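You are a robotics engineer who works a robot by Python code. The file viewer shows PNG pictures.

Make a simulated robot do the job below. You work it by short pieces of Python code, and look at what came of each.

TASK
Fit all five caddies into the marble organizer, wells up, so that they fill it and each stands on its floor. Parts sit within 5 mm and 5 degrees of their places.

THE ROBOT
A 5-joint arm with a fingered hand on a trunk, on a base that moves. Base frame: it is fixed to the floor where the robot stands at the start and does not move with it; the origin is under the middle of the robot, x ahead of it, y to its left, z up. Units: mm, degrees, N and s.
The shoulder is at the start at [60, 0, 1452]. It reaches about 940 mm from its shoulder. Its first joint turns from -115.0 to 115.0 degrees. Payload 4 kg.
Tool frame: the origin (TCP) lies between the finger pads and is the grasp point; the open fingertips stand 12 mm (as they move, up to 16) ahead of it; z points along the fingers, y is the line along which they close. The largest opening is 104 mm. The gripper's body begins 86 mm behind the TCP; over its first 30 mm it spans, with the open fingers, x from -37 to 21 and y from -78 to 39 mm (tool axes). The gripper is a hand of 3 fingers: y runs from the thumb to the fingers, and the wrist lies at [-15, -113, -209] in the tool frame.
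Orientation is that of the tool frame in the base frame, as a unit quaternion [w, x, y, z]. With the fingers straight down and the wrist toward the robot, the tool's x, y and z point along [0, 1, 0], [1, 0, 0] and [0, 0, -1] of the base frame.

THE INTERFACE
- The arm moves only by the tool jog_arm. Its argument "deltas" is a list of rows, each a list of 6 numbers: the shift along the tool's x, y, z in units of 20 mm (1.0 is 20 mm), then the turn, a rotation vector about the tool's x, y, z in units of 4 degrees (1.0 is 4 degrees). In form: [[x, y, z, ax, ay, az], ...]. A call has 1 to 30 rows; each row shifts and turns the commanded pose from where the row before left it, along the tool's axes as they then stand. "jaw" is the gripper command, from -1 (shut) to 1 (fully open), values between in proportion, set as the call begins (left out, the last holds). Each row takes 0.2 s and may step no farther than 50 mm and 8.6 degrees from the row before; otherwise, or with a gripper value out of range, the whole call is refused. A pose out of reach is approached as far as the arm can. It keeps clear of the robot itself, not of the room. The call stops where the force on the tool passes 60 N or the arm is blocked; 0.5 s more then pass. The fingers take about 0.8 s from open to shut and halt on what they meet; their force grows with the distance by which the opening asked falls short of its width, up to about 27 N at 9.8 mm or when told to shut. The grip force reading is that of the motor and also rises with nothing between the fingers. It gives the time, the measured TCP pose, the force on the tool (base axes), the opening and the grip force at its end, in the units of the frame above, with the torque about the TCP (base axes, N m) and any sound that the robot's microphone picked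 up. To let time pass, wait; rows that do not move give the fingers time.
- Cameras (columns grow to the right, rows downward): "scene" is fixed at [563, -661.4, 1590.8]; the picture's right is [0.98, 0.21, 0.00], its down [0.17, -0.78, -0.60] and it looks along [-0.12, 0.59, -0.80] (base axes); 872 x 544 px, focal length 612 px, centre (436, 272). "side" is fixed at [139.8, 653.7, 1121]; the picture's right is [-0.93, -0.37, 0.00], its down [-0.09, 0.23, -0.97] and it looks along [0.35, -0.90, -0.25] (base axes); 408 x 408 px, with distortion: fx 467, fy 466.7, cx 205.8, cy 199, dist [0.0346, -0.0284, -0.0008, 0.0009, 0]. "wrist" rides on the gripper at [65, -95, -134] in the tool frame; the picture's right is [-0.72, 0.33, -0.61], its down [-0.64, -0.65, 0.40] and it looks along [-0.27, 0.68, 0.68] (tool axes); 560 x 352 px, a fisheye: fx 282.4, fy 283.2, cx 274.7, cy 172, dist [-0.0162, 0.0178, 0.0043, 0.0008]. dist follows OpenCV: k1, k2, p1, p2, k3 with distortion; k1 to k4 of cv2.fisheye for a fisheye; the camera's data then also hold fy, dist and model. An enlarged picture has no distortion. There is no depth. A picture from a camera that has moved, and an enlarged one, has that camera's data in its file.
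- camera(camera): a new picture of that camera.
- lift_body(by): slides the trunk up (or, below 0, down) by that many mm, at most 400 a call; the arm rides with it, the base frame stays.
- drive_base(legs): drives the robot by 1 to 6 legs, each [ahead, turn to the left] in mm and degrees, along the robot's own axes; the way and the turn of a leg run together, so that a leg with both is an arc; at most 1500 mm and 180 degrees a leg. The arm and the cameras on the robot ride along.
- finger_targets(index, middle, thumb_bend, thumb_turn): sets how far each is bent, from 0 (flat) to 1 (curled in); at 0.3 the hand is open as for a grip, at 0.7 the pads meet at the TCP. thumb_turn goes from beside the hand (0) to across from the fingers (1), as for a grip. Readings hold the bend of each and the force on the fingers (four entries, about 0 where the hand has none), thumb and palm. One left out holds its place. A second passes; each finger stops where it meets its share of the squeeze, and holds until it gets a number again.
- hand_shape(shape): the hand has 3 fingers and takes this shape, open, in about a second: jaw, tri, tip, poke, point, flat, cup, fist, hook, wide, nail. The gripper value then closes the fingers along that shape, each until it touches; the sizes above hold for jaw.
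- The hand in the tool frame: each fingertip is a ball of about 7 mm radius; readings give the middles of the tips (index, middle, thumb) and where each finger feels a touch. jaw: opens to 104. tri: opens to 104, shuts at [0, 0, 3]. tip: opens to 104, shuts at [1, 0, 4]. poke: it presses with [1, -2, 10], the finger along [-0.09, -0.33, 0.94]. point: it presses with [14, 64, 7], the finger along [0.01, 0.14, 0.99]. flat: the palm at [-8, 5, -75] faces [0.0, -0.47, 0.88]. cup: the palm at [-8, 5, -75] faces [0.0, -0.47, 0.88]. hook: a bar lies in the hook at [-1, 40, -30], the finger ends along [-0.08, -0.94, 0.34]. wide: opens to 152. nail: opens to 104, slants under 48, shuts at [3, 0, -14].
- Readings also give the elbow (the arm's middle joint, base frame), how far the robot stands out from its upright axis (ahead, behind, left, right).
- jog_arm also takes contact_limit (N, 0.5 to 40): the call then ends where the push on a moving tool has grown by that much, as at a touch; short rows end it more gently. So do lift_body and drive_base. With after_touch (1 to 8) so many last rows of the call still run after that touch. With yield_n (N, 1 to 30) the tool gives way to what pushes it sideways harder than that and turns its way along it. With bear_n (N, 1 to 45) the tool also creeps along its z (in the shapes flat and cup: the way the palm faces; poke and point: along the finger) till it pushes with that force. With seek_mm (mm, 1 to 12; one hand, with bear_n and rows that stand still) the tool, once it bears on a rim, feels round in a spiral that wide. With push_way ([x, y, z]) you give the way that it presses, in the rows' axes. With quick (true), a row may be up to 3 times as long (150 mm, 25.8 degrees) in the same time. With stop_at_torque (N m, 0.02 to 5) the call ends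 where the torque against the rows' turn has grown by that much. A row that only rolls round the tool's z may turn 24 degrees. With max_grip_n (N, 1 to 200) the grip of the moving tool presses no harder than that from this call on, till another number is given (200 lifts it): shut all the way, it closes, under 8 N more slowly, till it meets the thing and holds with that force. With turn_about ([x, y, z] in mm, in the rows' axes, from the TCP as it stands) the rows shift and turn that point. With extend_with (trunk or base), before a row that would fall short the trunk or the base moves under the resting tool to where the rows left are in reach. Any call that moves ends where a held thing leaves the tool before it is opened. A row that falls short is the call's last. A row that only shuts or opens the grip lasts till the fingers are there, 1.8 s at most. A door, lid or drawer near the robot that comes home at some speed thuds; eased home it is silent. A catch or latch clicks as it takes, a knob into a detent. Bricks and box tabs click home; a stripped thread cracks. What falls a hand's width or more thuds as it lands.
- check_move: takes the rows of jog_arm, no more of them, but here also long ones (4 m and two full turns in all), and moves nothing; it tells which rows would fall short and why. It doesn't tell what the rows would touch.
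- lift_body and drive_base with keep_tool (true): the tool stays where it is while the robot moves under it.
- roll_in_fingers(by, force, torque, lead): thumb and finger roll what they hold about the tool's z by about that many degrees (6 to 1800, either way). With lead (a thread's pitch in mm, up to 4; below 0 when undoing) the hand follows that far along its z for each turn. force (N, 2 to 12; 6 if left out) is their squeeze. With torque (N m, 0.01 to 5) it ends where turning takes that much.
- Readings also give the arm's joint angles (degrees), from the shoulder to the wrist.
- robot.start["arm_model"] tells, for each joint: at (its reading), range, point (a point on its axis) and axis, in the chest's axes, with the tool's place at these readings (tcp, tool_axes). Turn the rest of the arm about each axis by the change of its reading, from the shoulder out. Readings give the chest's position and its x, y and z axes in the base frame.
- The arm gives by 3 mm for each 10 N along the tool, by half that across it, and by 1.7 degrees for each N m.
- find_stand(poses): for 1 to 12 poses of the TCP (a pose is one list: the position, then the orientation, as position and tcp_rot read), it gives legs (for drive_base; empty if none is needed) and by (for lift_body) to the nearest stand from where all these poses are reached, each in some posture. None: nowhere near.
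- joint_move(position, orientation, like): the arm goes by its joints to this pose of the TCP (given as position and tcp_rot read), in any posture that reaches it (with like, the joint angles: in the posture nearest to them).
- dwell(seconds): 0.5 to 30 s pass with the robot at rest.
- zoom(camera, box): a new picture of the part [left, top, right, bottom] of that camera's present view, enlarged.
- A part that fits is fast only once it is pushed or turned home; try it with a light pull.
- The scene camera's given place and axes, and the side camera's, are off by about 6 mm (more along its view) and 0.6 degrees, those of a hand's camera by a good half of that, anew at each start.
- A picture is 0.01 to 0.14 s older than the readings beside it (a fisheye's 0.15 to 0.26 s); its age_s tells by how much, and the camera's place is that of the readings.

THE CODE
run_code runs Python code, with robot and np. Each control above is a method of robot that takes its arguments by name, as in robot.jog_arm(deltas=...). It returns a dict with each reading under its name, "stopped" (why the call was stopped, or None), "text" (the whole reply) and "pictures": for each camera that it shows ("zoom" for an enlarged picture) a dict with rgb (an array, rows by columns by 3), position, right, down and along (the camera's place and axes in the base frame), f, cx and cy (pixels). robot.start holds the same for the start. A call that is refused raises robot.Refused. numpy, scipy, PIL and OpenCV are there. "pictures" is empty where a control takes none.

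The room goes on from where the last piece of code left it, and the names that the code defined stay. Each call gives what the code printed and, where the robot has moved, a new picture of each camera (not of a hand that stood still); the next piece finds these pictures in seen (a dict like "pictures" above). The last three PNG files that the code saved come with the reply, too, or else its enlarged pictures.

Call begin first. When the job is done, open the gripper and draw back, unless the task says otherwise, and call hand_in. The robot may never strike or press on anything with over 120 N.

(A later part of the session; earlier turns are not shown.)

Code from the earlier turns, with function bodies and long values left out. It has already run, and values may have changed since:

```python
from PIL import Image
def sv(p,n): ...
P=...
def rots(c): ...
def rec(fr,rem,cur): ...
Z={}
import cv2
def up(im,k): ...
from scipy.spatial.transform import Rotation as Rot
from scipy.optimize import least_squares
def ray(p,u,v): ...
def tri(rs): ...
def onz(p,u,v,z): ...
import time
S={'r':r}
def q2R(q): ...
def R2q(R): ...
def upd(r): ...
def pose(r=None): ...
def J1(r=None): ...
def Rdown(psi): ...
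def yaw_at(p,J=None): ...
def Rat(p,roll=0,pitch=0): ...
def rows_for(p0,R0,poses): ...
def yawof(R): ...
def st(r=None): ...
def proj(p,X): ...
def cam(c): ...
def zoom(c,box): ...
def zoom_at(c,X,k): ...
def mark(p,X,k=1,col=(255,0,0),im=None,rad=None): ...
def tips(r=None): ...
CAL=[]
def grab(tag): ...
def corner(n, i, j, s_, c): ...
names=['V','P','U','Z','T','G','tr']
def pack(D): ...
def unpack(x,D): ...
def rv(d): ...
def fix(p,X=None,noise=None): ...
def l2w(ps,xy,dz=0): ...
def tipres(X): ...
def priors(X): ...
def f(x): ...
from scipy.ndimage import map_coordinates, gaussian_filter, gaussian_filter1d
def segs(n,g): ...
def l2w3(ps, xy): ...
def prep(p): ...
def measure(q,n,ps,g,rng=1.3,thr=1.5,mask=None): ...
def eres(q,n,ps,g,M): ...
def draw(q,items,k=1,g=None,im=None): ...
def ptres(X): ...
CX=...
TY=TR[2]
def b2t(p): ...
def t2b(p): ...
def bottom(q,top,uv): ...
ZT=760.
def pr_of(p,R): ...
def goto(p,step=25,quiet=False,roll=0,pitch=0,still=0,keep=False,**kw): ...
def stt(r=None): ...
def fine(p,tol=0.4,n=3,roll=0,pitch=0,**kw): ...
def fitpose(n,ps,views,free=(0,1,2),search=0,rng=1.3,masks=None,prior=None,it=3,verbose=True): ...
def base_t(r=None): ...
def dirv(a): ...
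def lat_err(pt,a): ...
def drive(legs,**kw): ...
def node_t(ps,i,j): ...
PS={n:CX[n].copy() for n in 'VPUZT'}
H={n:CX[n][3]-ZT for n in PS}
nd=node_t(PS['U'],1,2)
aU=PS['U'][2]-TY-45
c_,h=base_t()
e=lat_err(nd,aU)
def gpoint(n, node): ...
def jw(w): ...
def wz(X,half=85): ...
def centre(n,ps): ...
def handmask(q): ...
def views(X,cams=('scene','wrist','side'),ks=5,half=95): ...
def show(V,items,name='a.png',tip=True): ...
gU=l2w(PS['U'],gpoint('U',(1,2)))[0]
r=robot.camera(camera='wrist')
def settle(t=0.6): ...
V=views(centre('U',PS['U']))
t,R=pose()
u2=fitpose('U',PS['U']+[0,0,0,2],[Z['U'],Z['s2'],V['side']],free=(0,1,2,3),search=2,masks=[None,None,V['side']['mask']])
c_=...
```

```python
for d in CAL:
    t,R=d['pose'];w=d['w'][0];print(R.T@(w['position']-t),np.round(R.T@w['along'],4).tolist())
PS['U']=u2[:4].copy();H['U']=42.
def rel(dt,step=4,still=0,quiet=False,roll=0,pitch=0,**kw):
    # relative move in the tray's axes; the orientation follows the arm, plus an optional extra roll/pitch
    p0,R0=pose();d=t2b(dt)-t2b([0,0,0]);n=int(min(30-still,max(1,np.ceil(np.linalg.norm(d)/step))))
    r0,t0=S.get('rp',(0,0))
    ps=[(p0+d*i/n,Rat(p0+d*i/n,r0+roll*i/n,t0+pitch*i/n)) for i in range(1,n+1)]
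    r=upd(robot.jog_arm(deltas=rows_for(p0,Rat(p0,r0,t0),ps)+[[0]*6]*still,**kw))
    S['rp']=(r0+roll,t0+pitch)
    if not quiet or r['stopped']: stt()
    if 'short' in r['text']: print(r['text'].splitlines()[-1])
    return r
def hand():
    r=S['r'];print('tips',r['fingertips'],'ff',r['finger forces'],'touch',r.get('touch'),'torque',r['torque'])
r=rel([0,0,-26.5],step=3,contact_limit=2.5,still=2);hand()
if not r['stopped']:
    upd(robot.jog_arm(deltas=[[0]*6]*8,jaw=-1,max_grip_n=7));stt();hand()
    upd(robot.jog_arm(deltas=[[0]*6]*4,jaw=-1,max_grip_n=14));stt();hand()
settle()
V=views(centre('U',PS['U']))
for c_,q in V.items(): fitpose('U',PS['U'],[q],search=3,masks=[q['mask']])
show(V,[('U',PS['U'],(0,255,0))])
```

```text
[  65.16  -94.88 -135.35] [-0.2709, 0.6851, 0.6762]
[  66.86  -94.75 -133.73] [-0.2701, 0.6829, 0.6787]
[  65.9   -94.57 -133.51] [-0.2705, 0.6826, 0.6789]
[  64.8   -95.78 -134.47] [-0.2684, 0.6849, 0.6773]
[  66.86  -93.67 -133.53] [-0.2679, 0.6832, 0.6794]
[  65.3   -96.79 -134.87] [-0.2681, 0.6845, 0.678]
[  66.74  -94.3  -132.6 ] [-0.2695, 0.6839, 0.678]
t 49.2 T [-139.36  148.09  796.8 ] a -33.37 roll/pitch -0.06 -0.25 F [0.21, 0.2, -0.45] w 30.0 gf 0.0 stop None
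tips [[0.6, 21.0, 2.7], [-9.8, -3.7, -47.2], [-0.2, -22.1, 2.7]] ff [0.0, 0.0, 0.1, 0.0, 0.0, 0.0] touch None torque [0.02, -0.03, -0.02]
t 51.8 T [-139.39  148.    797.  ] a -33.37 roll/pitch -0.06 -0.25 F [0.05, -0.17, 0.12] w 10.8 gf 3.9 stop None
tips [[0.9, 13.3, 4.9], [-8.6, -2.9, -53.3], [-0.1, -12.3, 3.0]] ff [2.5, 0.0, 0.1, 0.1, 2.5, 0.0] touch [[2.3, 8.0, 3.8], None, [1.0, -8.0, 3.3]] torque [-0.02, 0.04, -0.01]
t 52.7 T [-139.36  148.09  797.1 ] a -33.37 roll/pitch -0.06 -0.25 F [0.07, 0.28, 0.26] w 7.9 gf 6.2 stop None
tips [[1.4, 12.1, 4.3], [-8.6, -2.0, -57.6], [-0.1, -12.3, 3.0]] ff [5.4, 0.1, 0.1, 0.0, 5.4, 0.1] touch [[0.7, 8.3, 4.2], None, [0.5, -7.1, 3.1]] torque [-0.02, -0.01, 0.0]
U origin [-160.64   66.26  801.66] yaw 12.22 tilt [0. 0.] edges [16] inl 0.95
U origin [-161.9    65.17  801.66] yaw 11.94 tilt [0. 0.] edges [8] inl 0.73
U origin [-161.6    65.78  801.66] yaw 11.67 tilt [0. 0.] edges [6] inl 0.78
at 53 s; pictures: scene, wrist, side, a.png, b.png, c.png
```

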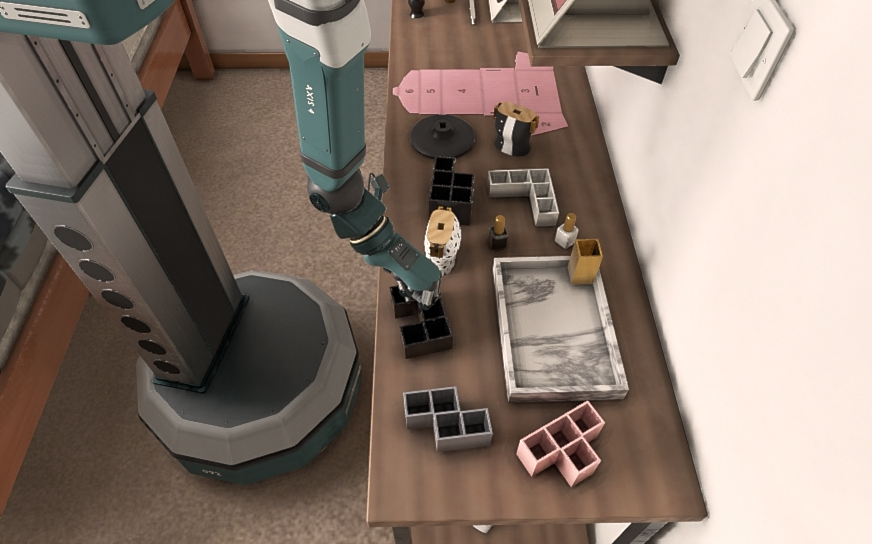

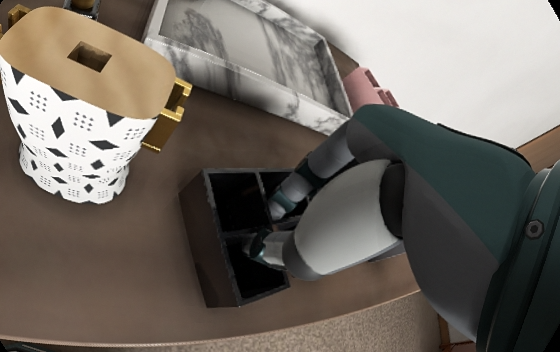

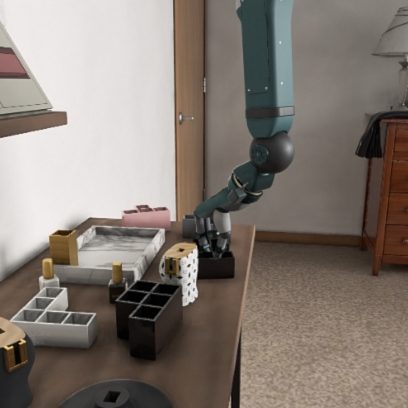

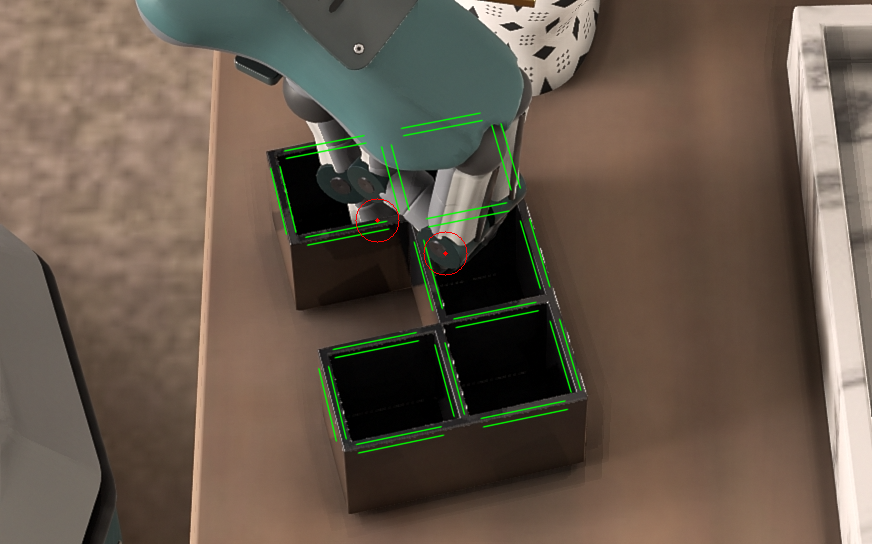

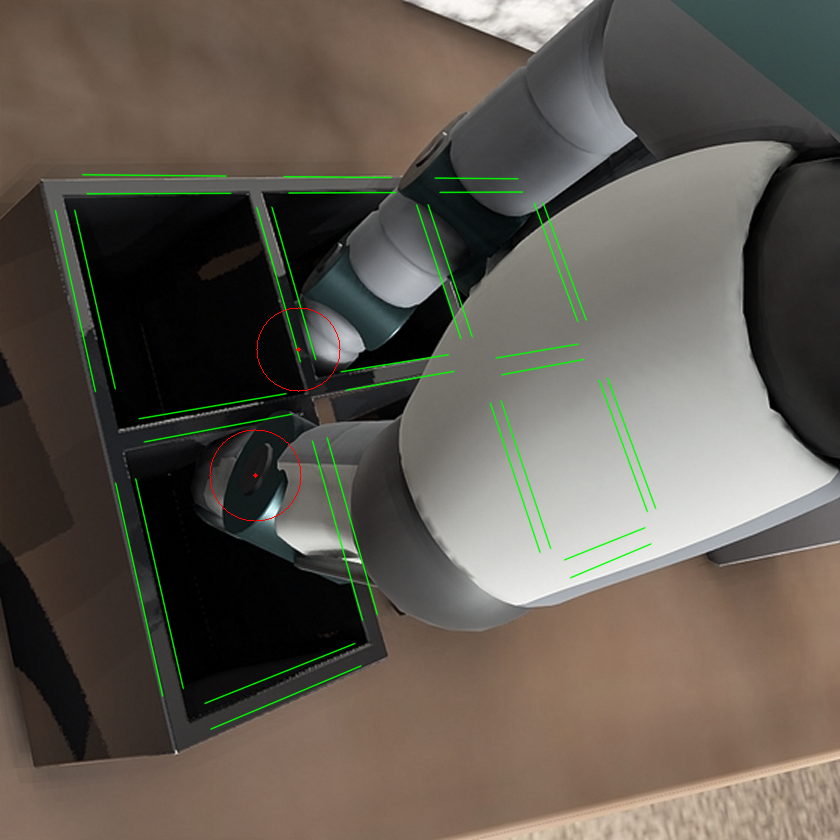

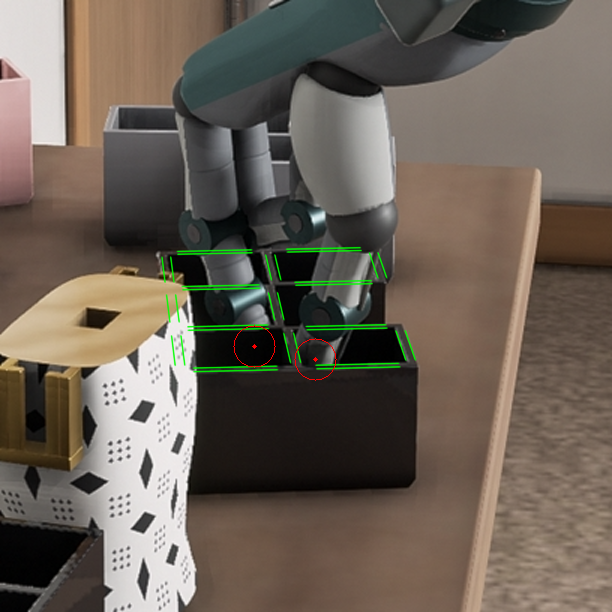

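```python
settle();stt();hand()
upd(robot.jog_arm(deltas=[[0]*6]*5,jaw=-1,max_grip_n=22));stt();hand()
rel([0,0,12],step=3);settle(1.0);stt();hand()
ps=np.r_[PS['U'],0,0]+[0.5,0.8,0.5,12,0,0]
V=views(centre('U',ps))
def fit6(n,ps,V,search=2.5):
    qs=list(V.values());mk=[q['mask'] for q in qs]
    return fitpose(n,ps,qs,free=(0,1,2,3,4,5),search=search,masks=mk,it=4)
ps=fit6('U',ps,V)
show(V,[('U',ps,(0,255,0))],tip=False)
```

```text
t 53.9 T [-139.36  148.09  797.1 ] a -33.37 roll/pitch -0.06 -0.25 F [-0.23, 0.48, 0.51] w 7.8 gf 6.3 stop None
tips [[1.4, 12.1, 4.3], [-8.6, -2.0, -57.6], [-0.1, -12.3, 3.0]] ff [5.5, 0.0, 0.0, 0.0, 5.3, 0.0] touch [[1.1, 8.1, 3.5], None, [-0.3, -6.9, 2.8]] torque [-0.02, -0.02, -0.02]
t 55.0 T [-139.39  148.    797.2 ] a -33.28 roll/pitch -0.17 -0.35 F [0.11, 0.15, 0.57] w 6.8 gf 9.8 stop None
tips [[1.1, 11.0, 3.7], [-8.2, -2.3, -59.2], [-0.3, -11.3, 2.6]] ff [9.1, 0.0, 0.0, 0.0, 8.8, 0.0] touch [[0.6, 7.4, 3.8], None, [-0.3, -7.0, 2.6]] torque [-0.03, -0.05, -0.02]
t 56.3 T [-138.13  148.93  809.1 ] a -33.28 roll/pitch 0.20 -0.23 F [0.4, 0.7, -1.1] w 7.7 gf 22.0 stop None
t 57.3 T [-138.13  148.93  808.9 ] a -33.28 roll/pitch 0.20 -0.23 F [-0.27, 0.11, -0.78] w 7.0 gf 22.6 stop None
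tips [[2.3, 11.3, 4.0], [-8.2, -2.3, -59.2], [-0.2, -9.9, 1.2]] ff [20.3, 0.0, 0.0, 0.0, 19.9, 0.0] touch [[2.1, 7.7, 3.4], None, [0.4, -5.7, 4.0]] torque [0.03, 0.0, 0.0]
U origin [-158.58   66.93  811.12] yaw 12.19 tilt [2.35 6.73] edges [12, 7, 5] inl 0.67
at 57 s; pictures: scene, wrist, side, a.png, b.png, c.png
```

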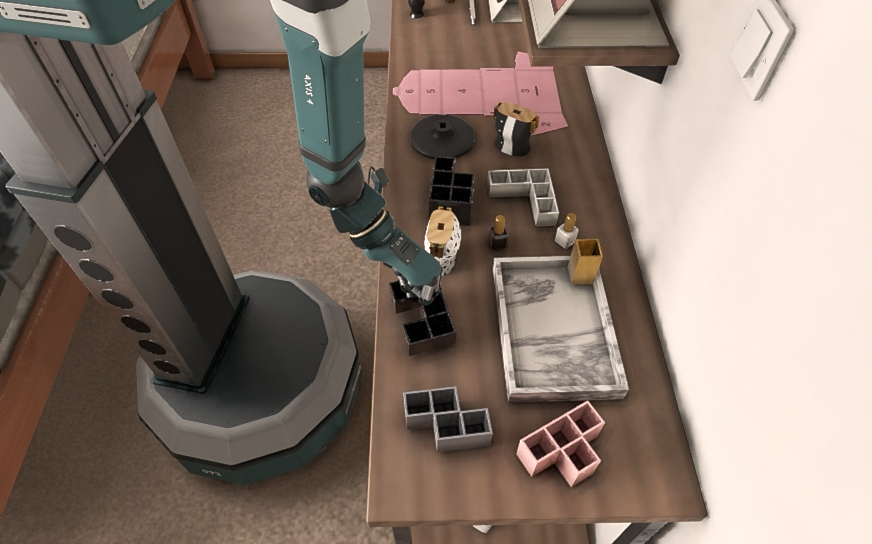

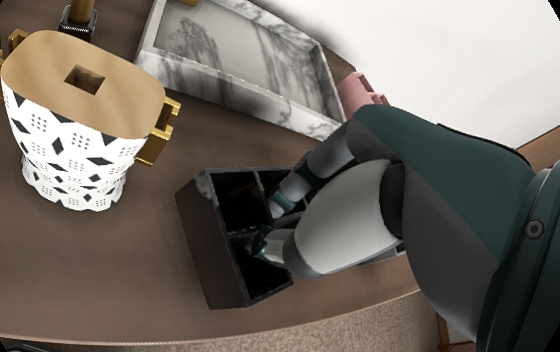

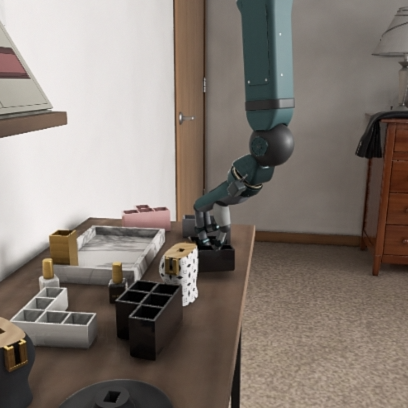

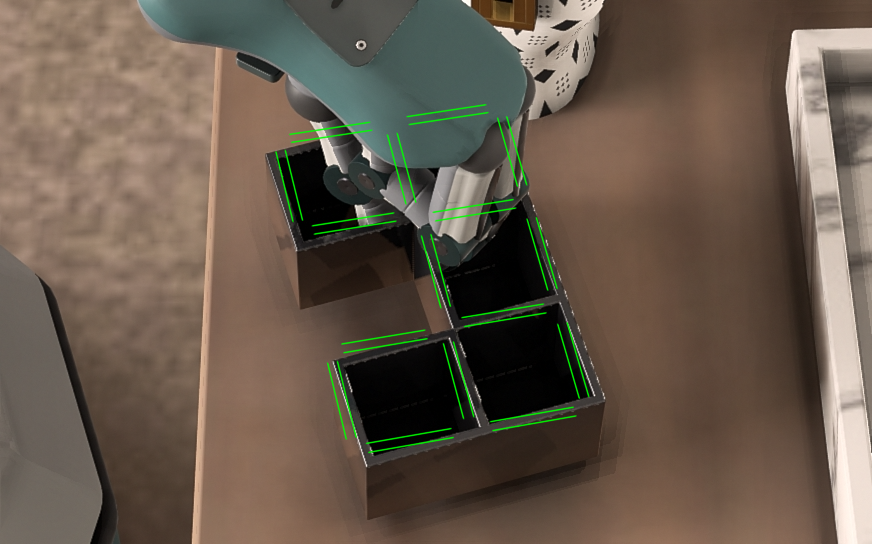

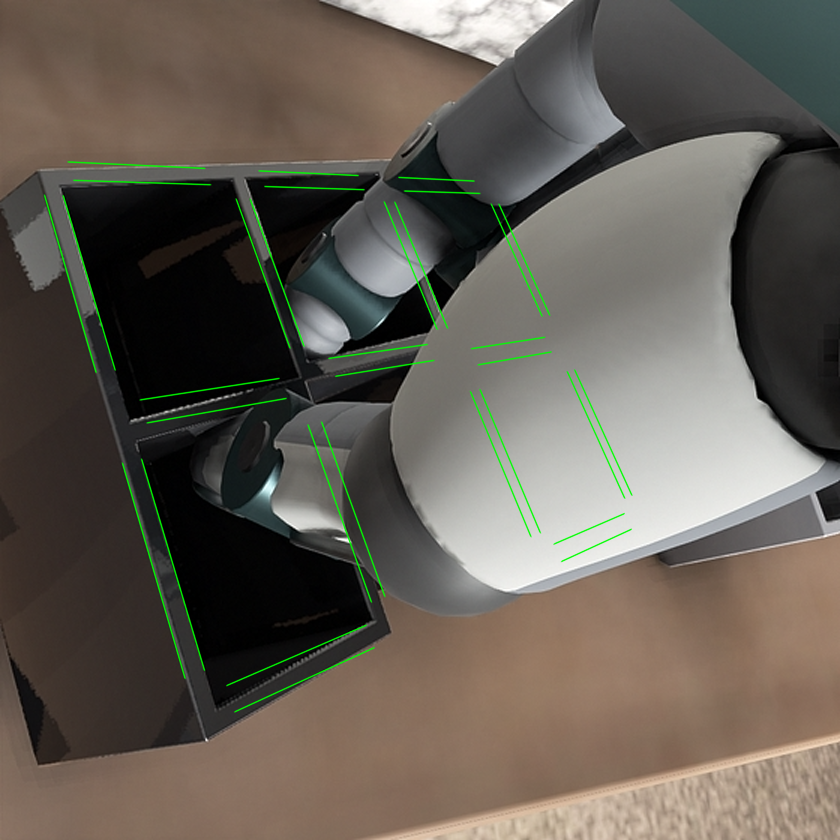

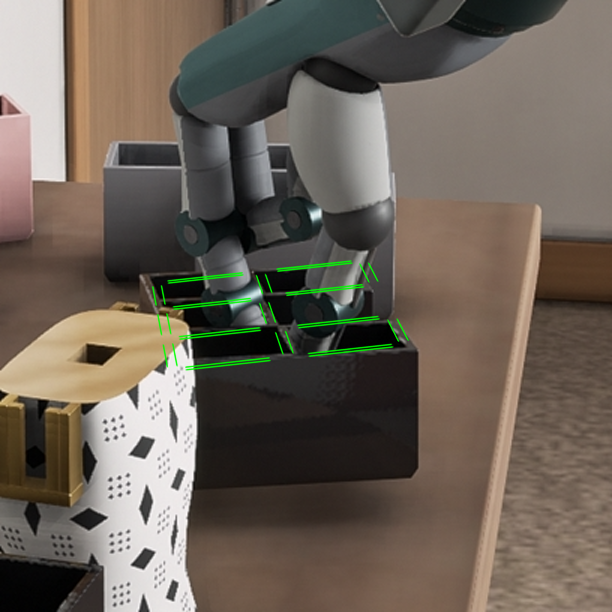

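```python
H.update(V=36.,U=42.,Z=48.,T=54.,P=60.,G=76.,tr=32.)
GEO=CX['geo'].copy();PIT=GEO[0]
def model(n):
    # 3D edges (local, z=0 at the top) with a point on the darker side where known
    s_,c_,tw,to,ti,tc=GEO[:6];E=[]
    if n=='tr':
        for a_,b_ in segs('tr',GEO): E.append((np.r_[a_,0],np.r_[b_,0],None))
        return E
    cs=set(P[n]);h=H[n]
    for (i,j) in P[n]:
        cc=np.array([i+.5,j+.5])*s_
        for dx,dy in((1,0),(-1,0),(0,1),(0,-1)):
            d=np.array([dx,dy]);t=np.array([-dy,dx]);inner=(i+dx,j+dy) in cs
            for lo,hi in((-14,0),(0,14)):
                m=cc+d*(s_/2-(ti if inner else to));E.append((np.r_[m+t*lo,0],np.r_[m+t*hi,0],np.r_[-d,0]))
                if not inner:
                    m=cc+d*(s_/2-c_);E.append((np.r_[m+t*lo,0],np.r_[m+t*hi,0],None))
            if not inner: E.append((np.r_[m-t*14,-h+2.5],np.r_[m+t*14,-h+2.5],None))
    for i in range(5):
        for j in range(5):
            if sum((a_,b_) in cs for a_ in(i-1,i) for b_ in(j-1,j))==1:
                k=corner(n,i,j,s_,c_)
                E.append((np.r_[k,-2],np.r_[k,-h/2],None));E.append((np.r_[k,-h/2],np.r_[k,-h+4],None))
    return E
MOD={n:model(n) for n in names}
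def T_of(ps):
    ps=np.r_[ps,np.zeros(6-len(ps))];return ps[[0,1,3]].copy(),rv([ps[4],ps[5],0])@rv([0,0,ps[2]])
def ps_of(T):
    t,R=T;z=R[:,2];ax=np.cross([0,0,1],z);s_=np.linalg.norm(ax);tv=ax/max(s_,1e-12)*np.degrees(np.arcsin(min(s_,1)))
    R0=rv(tv).T@R;return np.array([t[0],t[1],np.degrees(np.arctan2(R0[1,0],R0[0,0])),t[2],tv[0],tv[1]])
def boxes(n):
    if n=='tr':
        a_,b_=GEO[5],GEO[2];X,Y=4*PIT,6*PIT
        return [((-b_,-b_,-32),(-a_,Y+b_,0)),((X+a_,-b_,-32),(X+b_,Y+b_,0)),((-b_,-b_,-32),(X+b_,-a_,0)),((-b_,Y+a_,-32),(X+b_,Y+b_,0))]
    return [((i*PIT+.5,j*PIT+.5,-H[n]),((i+1)*PIT-.5,(j+1)*PIT-.5,0)) for i,j in P[n]]
def hidden(X,cp,occ):
    hid=np.zeros(len(X),bool)
    for n,ps in occ:
        t,R=T_of(ps);o_=(X-t)@R;d=(cp-X)@R;d/=np.linalg.norm(d,axis=1)[:,None];d[np.abs(d)<1e-9]=1e-9
        for lo,hi in boxes(n):
            t1=(np.array(lo)+.15-o_)/d;t2=(np.array(hi)-.15-o_)/d
            tn=np.minimum(t1,t2).max(1);tf=np.maximum(t1,t2).min(1);hid|=(tf>np.maximum(tn,0))&(tf>.3)
    return hid
def visible(q,n,ps,occ):
    t,R=T_of(ps);E=MOD[n];A=np.array([e[0] for e in E]);B=np.array([e[1] for e in E]);ok=np.ones(len(E),bool);Hh,Ww=q['rgb'].shape[:2]
    for s_ in(0,.5,1):
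        X=t+(A+(B-A)*s_)@R.T;uv=proj(q,X)
        ins=(uv.min(1)>8)&(uv[:,0]<Ww-8)&(uv[:,1]<Hh-8)&((X-q['position'])@q['along']>30)
        ok&=ins&~hidden(X,q['position'],list(occ)+[(n,ps)])
        if q.get('mask') is not None: ok&=~q['mask'][np.clip(uv[:,1].astype(int),0,Hh-1),np.clip(uv[:,0].astype(int),0,Ww-1)]
    return np.where(ok)[0]
def meas3(q,n,ps,idx,rng):
    im=prep(q);t,R=T_of(ps);out=[]
    for k in idx:
        a_,b_,dk=MOD[n][k];w=t+np.array([a_,b_])@R.T;uv=proj(q,w);tt=uv[1]-uv[0];L=np.linalg.norm(tt)
        if L<6: continue
        tt/=L;nn=np.array([-tt[1],tt[0]]);m=w.mean(0);pxmm=q['f']/((m-q['position'])@q['along']);sg=0
        if a_[2]==0 and b_[2]==0:
            d=(b_-a_)/np.linalg.norm(b_-a_);e=proj(q,np.array([m,m+R@(np.array([-d[1],d[0],0]) if dk is None else dk)]));v_=(e[1]-e[0])@nn;pxmm=abs(v_)
            if dk is not None: sg=-np.sign(v_)
        if pxmm<0.8: continue
        R_=max(rng*pxmm,1.2);offs=np.arange(-R_-2,R_+2.01,0.25);G=(uv[0]+np.linspace(0,1,14)[:,None]*(uv[1]-uv[0]))[:,None,:]+offs[None,:,None]*nn-.5
        dg=np.median(gaussian_filter1d(map_coordinates(im,[G[...,1],G[...,0]],order=1,mode='nearest'),2,axis=1,order=1)*4,0)
        gm=np.abs(dg) if sg==0 else dg*sg
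        ok=np.where((np.abs(offs)<=R_)&(gm>=np.roll(gm,1))&(gm>np.roll(gm,-1))&(gm>1.5))[0]
        if not len(ok): continue
        i=ok[np.argmax(gm[ok]*np.exp(-.5*(offs[ok]/R_)**2))]
        out.append((k,nn,uv.mean(0)@nn+offs[i]+.125*(gm[i-1]-gm[i+1])/(gm[i-1]-2*gm[i]+gm[i+1]),pxmm,gm[i]))
    return out
def res3(q,n,T,M):
    if not M: return np.zeros(0)
    X=np.array([(MOD[n][m[0]][0]+MOD[n][m[0]][1])/2 for m in M]);uv=proj(q,T[0]+X@T[1].T)
    low=np.array([2. if (MOD[n][m[0]][0][2]<-10 and MOD[n][m[0]][0][2]==MOD[n][m[0]][1][2]) else 1. for m in M])
    return (np.einsum('ij,ij->i',uv,np.array([m[1] for m in M]))-np.array([m[2] for m in M]))/np.hypot(.35,.12*np.array([m[3] for m in M]))/low
RNG=np.random.default_rng(0)
def fit(n,ps,qs,sig=(2,2,1.5,2.5,2.5,3),occ=(),piv=None,search=True,verbose=True,N=1500):
    # sig: dx,dy,dz,rx,ry,rz spread (0 = held fixed)
    qs=list(qs.values()) if isinstance(qs,dict) else qs
    sig=np.array(sig,float);t0,R0=T_of(ps);fr=sig>0
    cen=np.r_[np.mean(P[n],0)*PIT+PIT/2,0] if n!='tr' else np.array([76,114.,0])
    piv=t0+R0@cen if piv is None else np.array(piv)
    def Tof(d): M=rv(d[3:]);return piv+d[:3]+M@(t0-piv),M@R0
    d0=np.zeros(6)
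    if search:
        D=[]
        for q in qs:
            idx=visible(q,n,ps,occ)
            if not len(idx): continue
            A=np.array([MOD[n][k][0] for k in idx]);B=np.array([MOD[n][k][1] for k in idx]);wa,wb=t0+A@R0.T,t0+B@R0.T
            tt=proj(q,wb)-proj(q,wa);tt/=np.linalg.norm(tt,axis=1)[:,None]+1e-9;nn=np.stack([-tt[:,1],tt[:,0]],1);m=(wa+wb)/2
            dk=np.array([np.zeros(3) if MOD[n][k][2] is None else MOD[n][k][2] for k in idx]);sg=-np.sign(np.round(((proj(q,m+dk@R0.T)-proj(q,m))*nn).sum(1),6))
            D.append((q,np.stack([wa+(wb-wa)*s_ for s_ in(.17,.5,.83)],1).reshape(-1,3)-piv,nn,sg,q['f']/((piv-q['position'])@q['along'])))
        def score(ds,bl):
            Rm=Rot.from_rotvec(np.radians(ds[:,3:])).as_matrix();sc_=np.zeros(len(ds))
            for q,X,nn,sg,pm in D:
                key=('g',bl)
                if key not in q:
                    s_=max(bl*pm,.7);gy,gx=np.gradient(gaussian_filter(prep(q),s_));q[key]=(gx*s_,gy*s_)
                gx,gy=q[key];uv=proj(q,(np.einsum('nij,mj->nmi',Rm,X)+piv+ds[:,None,:3]).reshape(-1,3))-.5
                g=(map_coordinates(gx,[uv[:,1],uv[:,0]],order=1).reshape(len(ds),-1,3).mean(2)*nn[:,0]+map_coordinates(gy,[uv[:,1],uv[:,0]],order=1).reshape(len(ds),-1,3).mean(2)*nn[:,1])
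                g=np.where(sg==0,np.abs(g)*.7,g*sg);sc_+=(np.sign(g)*np.sqrt(np.abs(g))).sum(1)
            return sc_
        pop=RNG.normal(size=(N*3,6))*sig;pop[0]=0
        for bl,sp in((.9,.4),(.9,.3),(.6,.2),(.6,.15),(.4,.1),(.4,.07),(.25,.05),(.25,.03)):
            s_=score(pop,bl)-.5*((pop[:,fr]/sig[fr])**2).sum(1)*.5;top=pop[np.argsort(-s_)[:30]]
            pop=np.vstack([top,top[RNG.integers(0,30,N)]+RNG.normal(size=(N,6))*sig*sp])
        d0=top[0]
    for rng in(1.,.8,.7):
        pc=ps_of(Tof(d0));Ms=[meas3(q,n,pc,visible(q,n,pc,occ),rng) for q in qs]
        def fun(x):
            d=np.zeros(6);d[fr]=x;T=Tof(d);return np.concatenate([res3(q,n,T,M) for q,M in zip(qs,Ms)]+[x/sig[fr]])
        o_=least_squares(fun,d0[fr],loss='cauchy',f_scale=1.2);d0=np.zeros(6);d0[fr]=o_.x
    out=ps_of(Tof(d0))
    if verbose:
        sd_=np.zeros(6);sd_[fr]=np.sqrt(np.diag(np.linalg.pinv(o_.jac.T@o_.jac)))
        print(n,'origin',b2t(out[[0,1,3]]),'yaw %.2f'%(out[2]-TY),'tilt(uv)',(rv([0,0,-TY])@np.r_[out[4:],0])[:2],'edges',[len(M) for M in Ms],'inl %.2f'%np.mean(np.abs(o_.fun)<1.5),'sd',sd_)
    return out
def draw(q,items,k=1,occ=()):
    im=up(q['rgb'],k).copy()
    for n,ps,col in items:
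        t,R=T_of(ps)
        for i in visible(q,n,ps,[o_ for o_ in occ if o_[0]!=n]):
            uv=proj(q,t+np.array(MOD[n][i][:2])@R.T)*k-.5
            cv2.line(im,tuple(int(x*16) for x in uv[0]),tuple(int(x*16) for x in uv[1]),col,1,cv2.LINE_AA,4)
    return im
def show(V,items,occ=(),tip=False):
    ims=[]
    for c_,q in V.items():
        k={'sce':1,'wri':1.2,'sid':1.33}[c_[:3]];im=draw(q,items,k,occ)
        if tip: mark(q,tips()[[0,2]],k,(255,0,0),im,rad=7)
        ims.append(im)
    Hh=max(i.shape[0] for i in ims)
    Image.fromarray(np.hstack([np.pad(i,((0,Hh-i.shape[0]),(0,0),(0,0))) for i in ims])).save('a.png')
t_=time.time()
ps0=np.r_[PS['U'],0,0]+[0.5,0.8,0.5,12,0,0];piv=pose()[0]
ps=fit('U',ps0,V,piv=piv);print(time.time()-t_)
for c_ in V: fit('U',ps,[V[c_]],piv=piv,sig=(1,1,1,1,1,1))
show(V,[('U',ps,(0,255,0))])
```

```text
U origin [-153.95   66.08  805.3 ] yaw 15.56 tilt(uv) [6.1  1.98] edges [44, 17, 12] inl 0.67 sd [0.08 0.14 0.09 0.26 0.17 0.07]
5.291753768920898
U origin [-153.88   67.27  803.27] yaw 15.79 tilt(uv) [5.43 1.75] edges [45] inl 0.90 sd [0.19 0.66 1.05 0.28 0.2  0.09]
U origin [-152.83   64.99  806.01] yaw 15.77 tilt(uv) [4.98 1.02] edges [24] inl 0.83 sd [0.1  0.13 0.2  0.42 0.22 0.16]
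U origin [-154.43   65.73  807.31] yaw 15.27 tilt(uv) [5.33 1.63] edges [19] inl 0.88 sd [0.43 1.04 0.54 0.76 0.55 0.42]
at 57 s; pictures: none, as the robot has not moved
```

View /workdir/runs/start0/a.png

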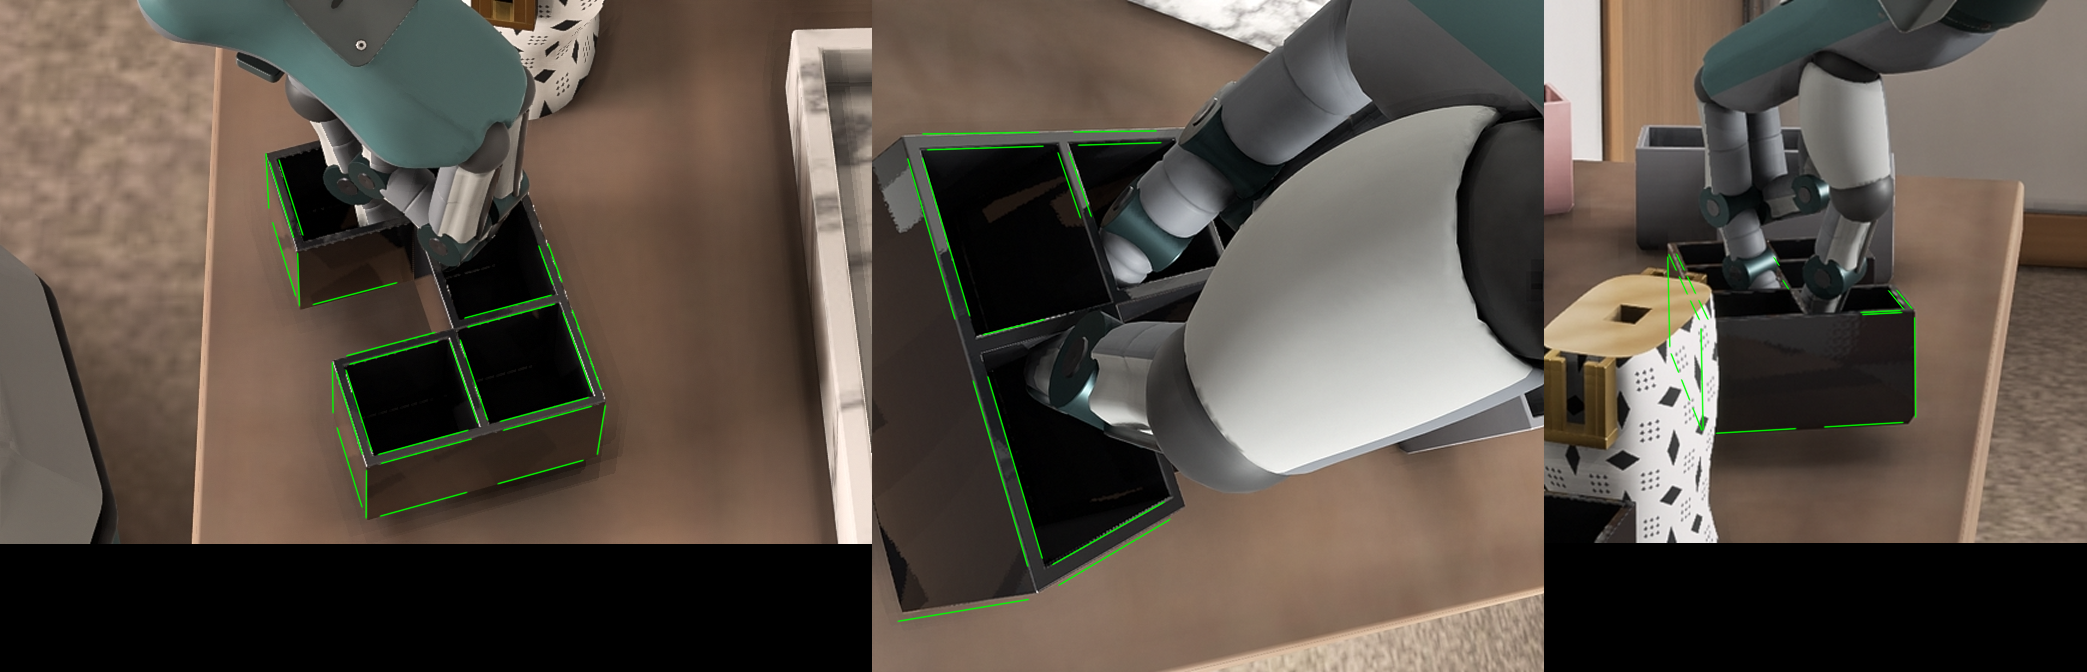

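```python
def show(V,items,occ=(),tip=False):
    ims=[]
    for c_,q in V.items():
        k={'sce':1,'wri':544/560,'sid':1}[c_[:3]];im=draw(q,items,k,occ)
        if tip: mark(q,tips()[[0,2]],k,(255,0,0),im,rad=7)
        if c_[:3]=='sce': im=im[:,50:-50]
        ims.append(im)
    Hh=max(i.shape[0] for i in ims)
    Image.fromarray(np.hstack([np.pad(i,((0,Hh-i.shape[0]),(0,0),(0,0))) for i in ims])).save('a.png')
def inhand(ps):
    t,R=pose();T=T_of(ps);return R.T@(T[0]-t),R.T@T[1]
def fromhand(G):
    t,R=pose();return ps_of((t+R@G[0],R@G[1]))
G=inhand(ps)
rel([0,0,15],step=3);settle(1.0);stt();hand()
for i in range(2):
    V=views(centre('U',fromhand(G)));ps=fit('U',fromhand(G),V,piv=pose()[0],sig=(1.5,1.5,1.5,3,3,2));G=inhand(ps)
    if i==0: settle(10);stt();hand()
show(V,[('U',ps,(0,255,0))])
```

```text
t 58.5 T [-139.7   148.38  824.4 ] a -33.28 roll/pitch -0.06 -0.25 F [0.4, 0.0, -1.2] w 7.0 gf 22.1 stop None
t 59.5 T [-139.51  148.34  824.3 ] a -33.28 roll/pitch 0.20 -0.23 F [-0.15, 0.15, -1.03] w 6.9 gf 22.4 stop None
tips [[2.3, 11.3, 4.0], [-8.2, -2.3, -59.2], [1.3, -9.5, 1.6]] ff [21.1, 0.0, 0.0, 0.0, 20.6, 0.0] touch [[2.2, 8.0, 3.3], None, [0.5, -5.7, 3.5]] torque [0.01, 0.05, 0.01]
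U origin [-155.83   65.42  821.27] yaw 14.85 tilt(uv) [5.5  1.65] edges [47, 11, 24] inl 0.72 sd [0.06 0.11 0.06 0.21 0.11 0.05]
t 69.5 T [-139.51  148.34  824.3 ] a -33.28 roll/pitch 0.20 -0.23 F [-0.02, 0.0, -1.11] w 7.1 gf 22.2 stop None
tips [[2.3, 11.3, 4.0], [-8.2, -2.3, -59.2], [1.8, -9.0, 2.0]] ff [21.7, 0.1, 0.0, 0.0, 21.2, 0.0] touch [[1.9, 8.3, 4.2], None, [2.9, -5.7, 3.6]] torque [0.05, -0.01, 0.02]
U origin [-162.13   67.54  821.04] yaw 10.24 tilt(uv) [5.54 1.01] edges [45, 11, 25] inl 0.78 sd [0.06 0.1  0.06 0.2  0.12 0.05]
at 70 s; pictures: scene, wrist, side, a.png
```

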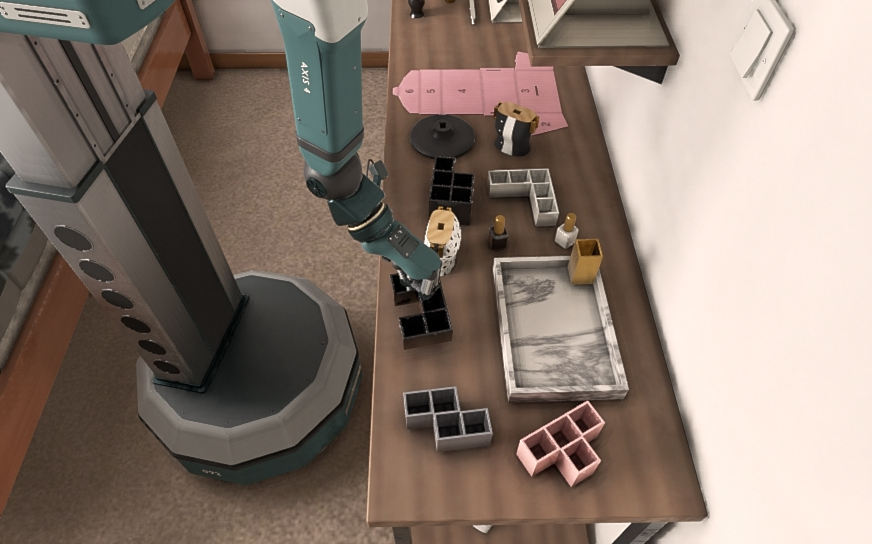

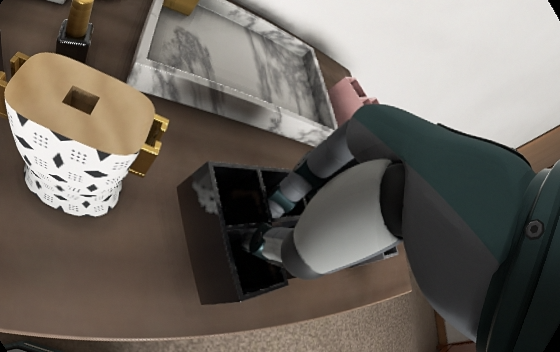

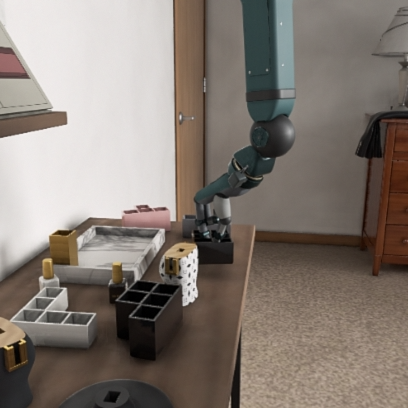

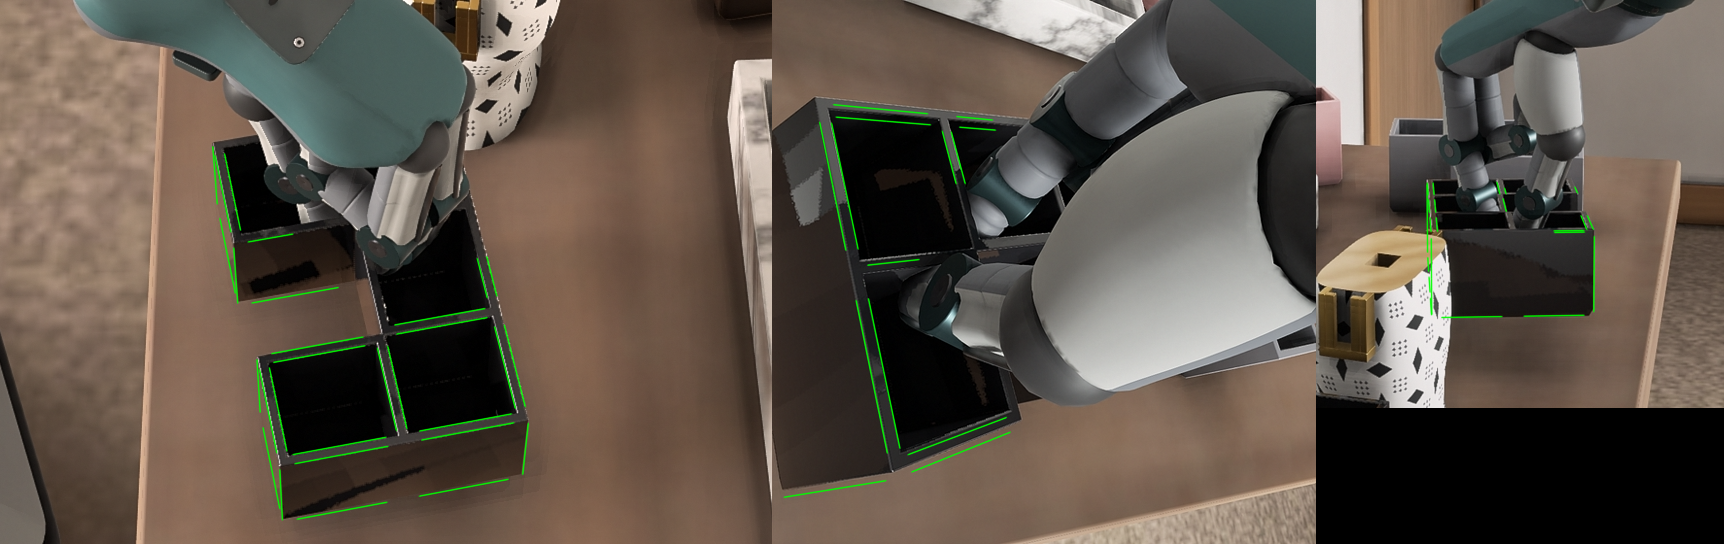

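```python
rel([0,0,-16],step=4)
r=rel([0,0,-11],step=1.5,contact_limit=5,still=2);hand()
upd(robot.jog_arm(deltas=[[0]*6]*5,jaw=jw(26)));settle();stt();hand()
V=views(centre('U',PS['U']))
PS['U']=fit('U',PS['U'],[V['scene'],V['side']],sig=(3,3,0,0,0,3))[:4]
g=l2w(PS['U'],gpoint('U',(1,2)))[0];print(b2t(g),PS['U'][2]-TY-45)
d=b2t(g+[0,0,-6])-b2t(pose()[0]);print(d)
rel(d,step=2,contact_limit=3,still=2)
upd(robot.jog_arm(deltas=[[0]*6]*10,jaw=-1,max_grip_n=9));stt();hand()
settle(2);stt();hand()
V=views(centre('U',PS['U']));ps=fit('U',PS['U'],V,piv=pose()[0],sig=(1.5,1.5,1,2,2,2));G=inhand(ps)
rel([0,0,20],step=3);settle(1.0);stt();hand()
for i in range(2):
    V=views(centre('U',fromhand(G)));ps=fit('U',fromhand(G),V,piv=pose()[0],sig=(1.5,1.5,1.5,3,3,2));G=inhand(ps)
    if i==0: settle(10);stt();hand()
show(V,[('U',ps,(0,255,0))])
```

```text
t 70.8 T [-138.23  148.54  808.4 ] a -33.28 roll/pitch 0.20 -0.23 F [-0.1, -0.5, -0.5] w 7.0 gf 22.2 stop None
t 72.9 T [-138.71  149.07  797.7 ] a -33.37 roll/pitch 0.25 -0.39 F [0.1, -0.14, 0.26] w 7.1 gf 21.8 stop None
tips [[2.4, 9.5, 3.6], [-8.2, -2.3, -59.2], [2.3, -9.3, 2.7]] ff [22.5, 0.1, 0.1, 0.0, 22.1, 0.0] touch [[1.6, 8.3, 3.1], None, [2.9, -5.6, 2.7]] torque [-0.03, -0.04, 0.02]
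t 75.3 T [-138.42  147.76  795.7 ] a -33.28 roll/pitch 0.20 -0.23 F [0.12, 0.07, 0.41] w 26.7 gf 0.1 stop None
tips [[0.0, 20.0, 3.4], [-8.2, -4.1, -47.5], [0.2, -20.4, 3.0]] ff [0.1, 0.1, 0.1, 0.1, 0.1, 0.0] touch None torque [0.0, -0.01, 0.0]
U origin [-160.08   67.48  801.66] yaw 11.91 tilt(uv) [0. 0.] edges [45, 21] inl 0.74 sd [0.05 0.05 0.   0.   0.   0.06]
[-137.8   150.93  801.66] -33.08887849389062
[ 0.61  3.17 -0.04]
t 76.3 T [-138.25  152.66  797.  ] a -33.28 roll/pitch 0.24 -0.39 F [-0.03, -0.13, 0.1] w 26.7 gf 0.1 stop None
t 79.3 T [-138.17  152.54  796.9 ] a -33.28 roll/pitch 0.24 -0.39 F [-0.08, -0.17, 0.11] w 9.0 gf 4.0 stop None
tips [[1.1, 10.2, 4.2], [-6.9, -3.3, -54.8], [0.9, -14.0, 2.7]] ff [4.0, 0.0, 0.0, 0.0, 3.9, 0.1] touch [[0.3, 6.2, 3.6], None, [0.4, -8.7, 3.2]] torque [-0.02, -0.02, -0.02]
t 81.3 T [-138.17  152.54  796.9 ] a -33.28 roll/pitch 0.24 -0.39 F [-0.1, 0.23, -0.03] w 9.0 gf 3.5 stop None
tips [[1.1, 10.2, 4.2], [-6.9, -3.3, -54.8], [0.9, -14.0, 2.7]] ff [3.9, 0.1, 0.0, 0.1, 3.9, 0.0] touch [[0.4, 6.2, 4.3], None, [0.1, -8.5, 2.9]] torque [-0.01, 0.01, 0.02]
U origin [-160.12   69.57  800.96] yaw 13.28 tilt(uv) [ 0.32 -0.06] edges [47, 20, 16] inl 0.71 sd [0.06 0.1  0.08 0.19 0.13 0.05]
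t 83.0 T [-138.62  149.87  817.  ] a -33.28 roll/pitch 0.25 -0.39 F [0.1, -0.8, -1.0] w 8.4 gf 8.9 stop None
t 84.0 T [-138.6   149.97  816.9 ] a -33.28 roll/pitch 0.25 -0.39 F [0.05, 0.12, -1.31] w 8.4 gf 8.9 stop None
tips [[1.4, 9.1, 4.5], [-7.5, -2.7, -58.7], [1.5, -12.8, 2.2]] ff [11.3, 0.0, 0.0, 0.0, 11.2, 0.0] touch [[1.0, 5.6, 4.1], None, [0.4, -8.1, 2.8]] torque [-0.01, 0.08, 0.02]
U origin [-161.76   70.76  801.24] yaw 11.58 tilt(uv) [9.36 1.31] edges [50, 24, 8] inl 0.77 sd [0.06 0.1  0.05 0.24 0.11 0.05]
t 94.0 T [-138.6   149.97  816.9 ] a -33.28 roll/pitch 0.25 -0.39 F [-0.01, -0.01, -1.05] w 9.3 gf 8.5 stop None
tips [[1.4, 9.1, 4.5], [-7.5, -2.7, -58.7], [0.4, -13.7, 2.3]] ff [11.7, 0.0, 0.0, 0.0, 11.6, 0.0] touch [[0.3, 5.9, 3.3], None, [0.2, -9.5, 2.6]] torque [-0.01, 0.0, 0.01]
U origin [-157.09   69.04  802.35] yaw 15.22 tilt(uv) [8.38 0.48] edges [50, 25, 13] inl 0.77 sd [0.06 0.07 0.05 0.21 0.11 0.06]
at 94 s; pictures: scene, wrist, side, a.png
```

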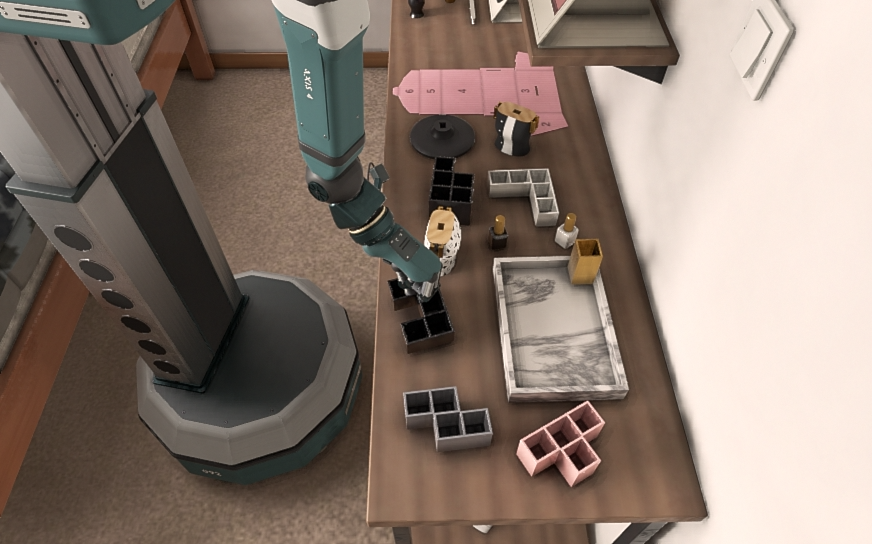

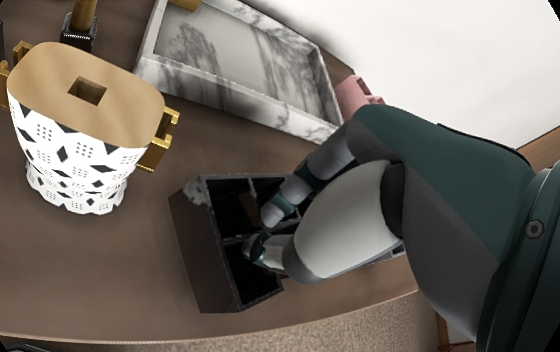

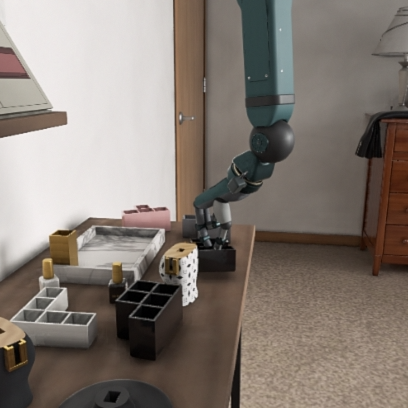

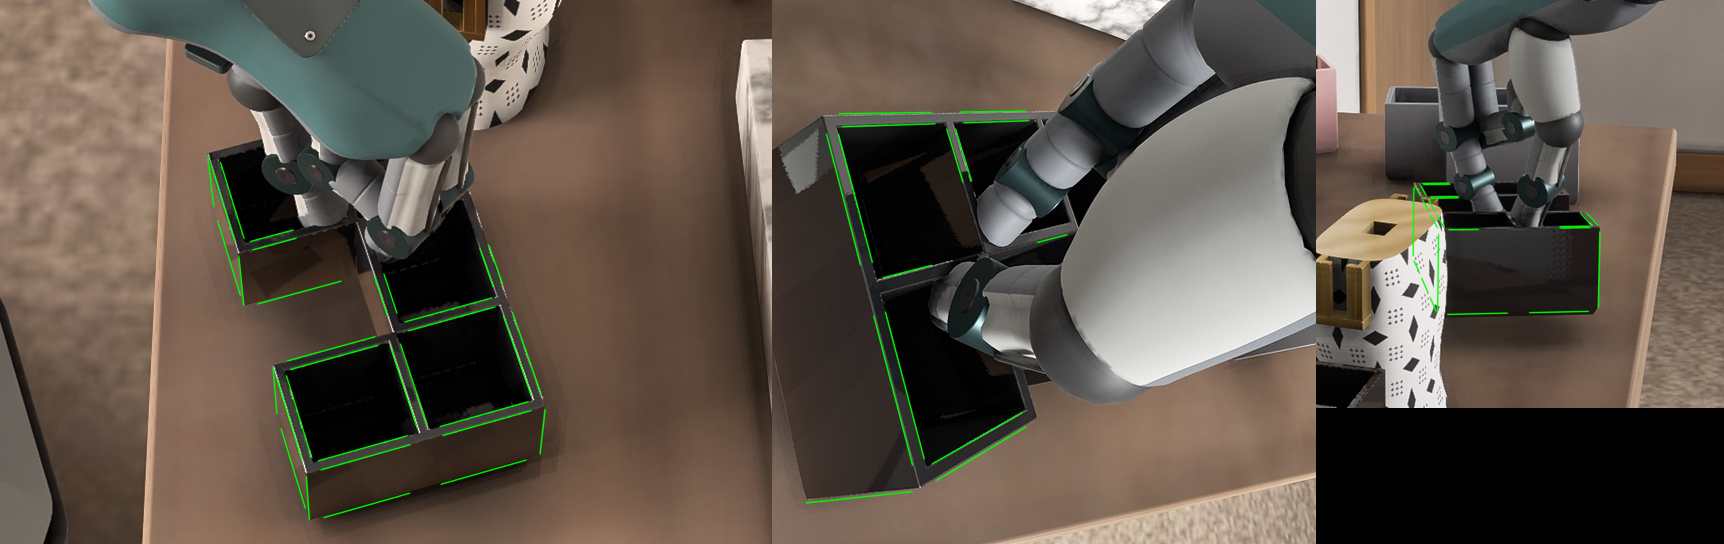

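```python
rel([0,0,-11.5],step=1.5,contact_limit=4,still=2);hand()
upd(robot.jog_arm(deltas=[[0]*6]*6,jaw=jw(26)));stt()
rel([0,0,40],step=8);rel([0,0,100],step=25)
upd(robot.hand_shape(shape='jaw'));upd(robot.jog_arm(deltas=[[0]*6]*4,jaw=jw(54),max_grip_n=200));hand()
goto(t2b([-240,230,960]));settle()
def locate(n,ps,sig=(3,3,0,0,0,3),cams=('scene','side'),occ=(),sh=True):
    V=views(centre(n,ps),cams=cams);o_=fit(n,ps,V,sig=sig,occ=occ)
    if sh: show(V,[(n,o_,(0,255,0))],occ)
    return o_
PS['U']=locate('U',PS['U'])[:4]
```

```text
t 96.3 T [-138.8   151.25  805.2 ] a -33.28 roll/pitch 0.25 -0.39 F [-0.1, -0.22, -0.2] w 8.5 gf 8.4 stop None
tips [[1.4, 9.1, 4.5], [-7.5, -2.7, -58.7], [-0.1, -12.8, 3.1]] ff [10.9, 0.0, 0.0, 0.0, 10.9, 0.1] touch [[1.1, 6.2, 4.3], None, [1.7, -9.2, 3.4]] torque [-0.01, -0.01, 0.03]
t 98.3 T [-138.8   151.25  805.  ] a -33.28 roll/pitch 0.25 -0.39 F [-0.12, 0.09, -0.08] w 27.7 gf 0.1 stop None
t 99.8 T [-137.95  151.35  845.5 ] a -33.28 roll/pitch 0.24 -0.39 F [-0.3, -0.1, 0.1] w 27.7 gf 0.0 stop None
t 101.0 T [-138.9   152.92  945.  ] a -33.28 roll/pitch 0.51 -0.36 F [0.0, -0.4, -0.1] w 27.7 gf 0.0 stop None
tips [[6.6, 34.1, 3.8], [-11.2, 33.8, 3.6], [0.2, -35.5, 4.1]] ff [0.1, 0.0, 0.0, 0.1, 0.1, 0.1] touch None torque [-0.02, 0.03, -0.03]
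t 105.4 T [-241.04  229.89  959.9 ] a -30.74 roll/pitch -0.53 -0.05 F [-0.4, -0.4, 0.1] w 54.5 gf 0.1 stop None
U origin [-157.85   69.62  801.66] yaw 14.81 tilt(uv) [0. 0.] edges [77, 33] inl 0.81 sd [0.03 0.04 0.   0.   0.   0.05]
at 106 s; pictures: scene, wrist, side, a.png
```

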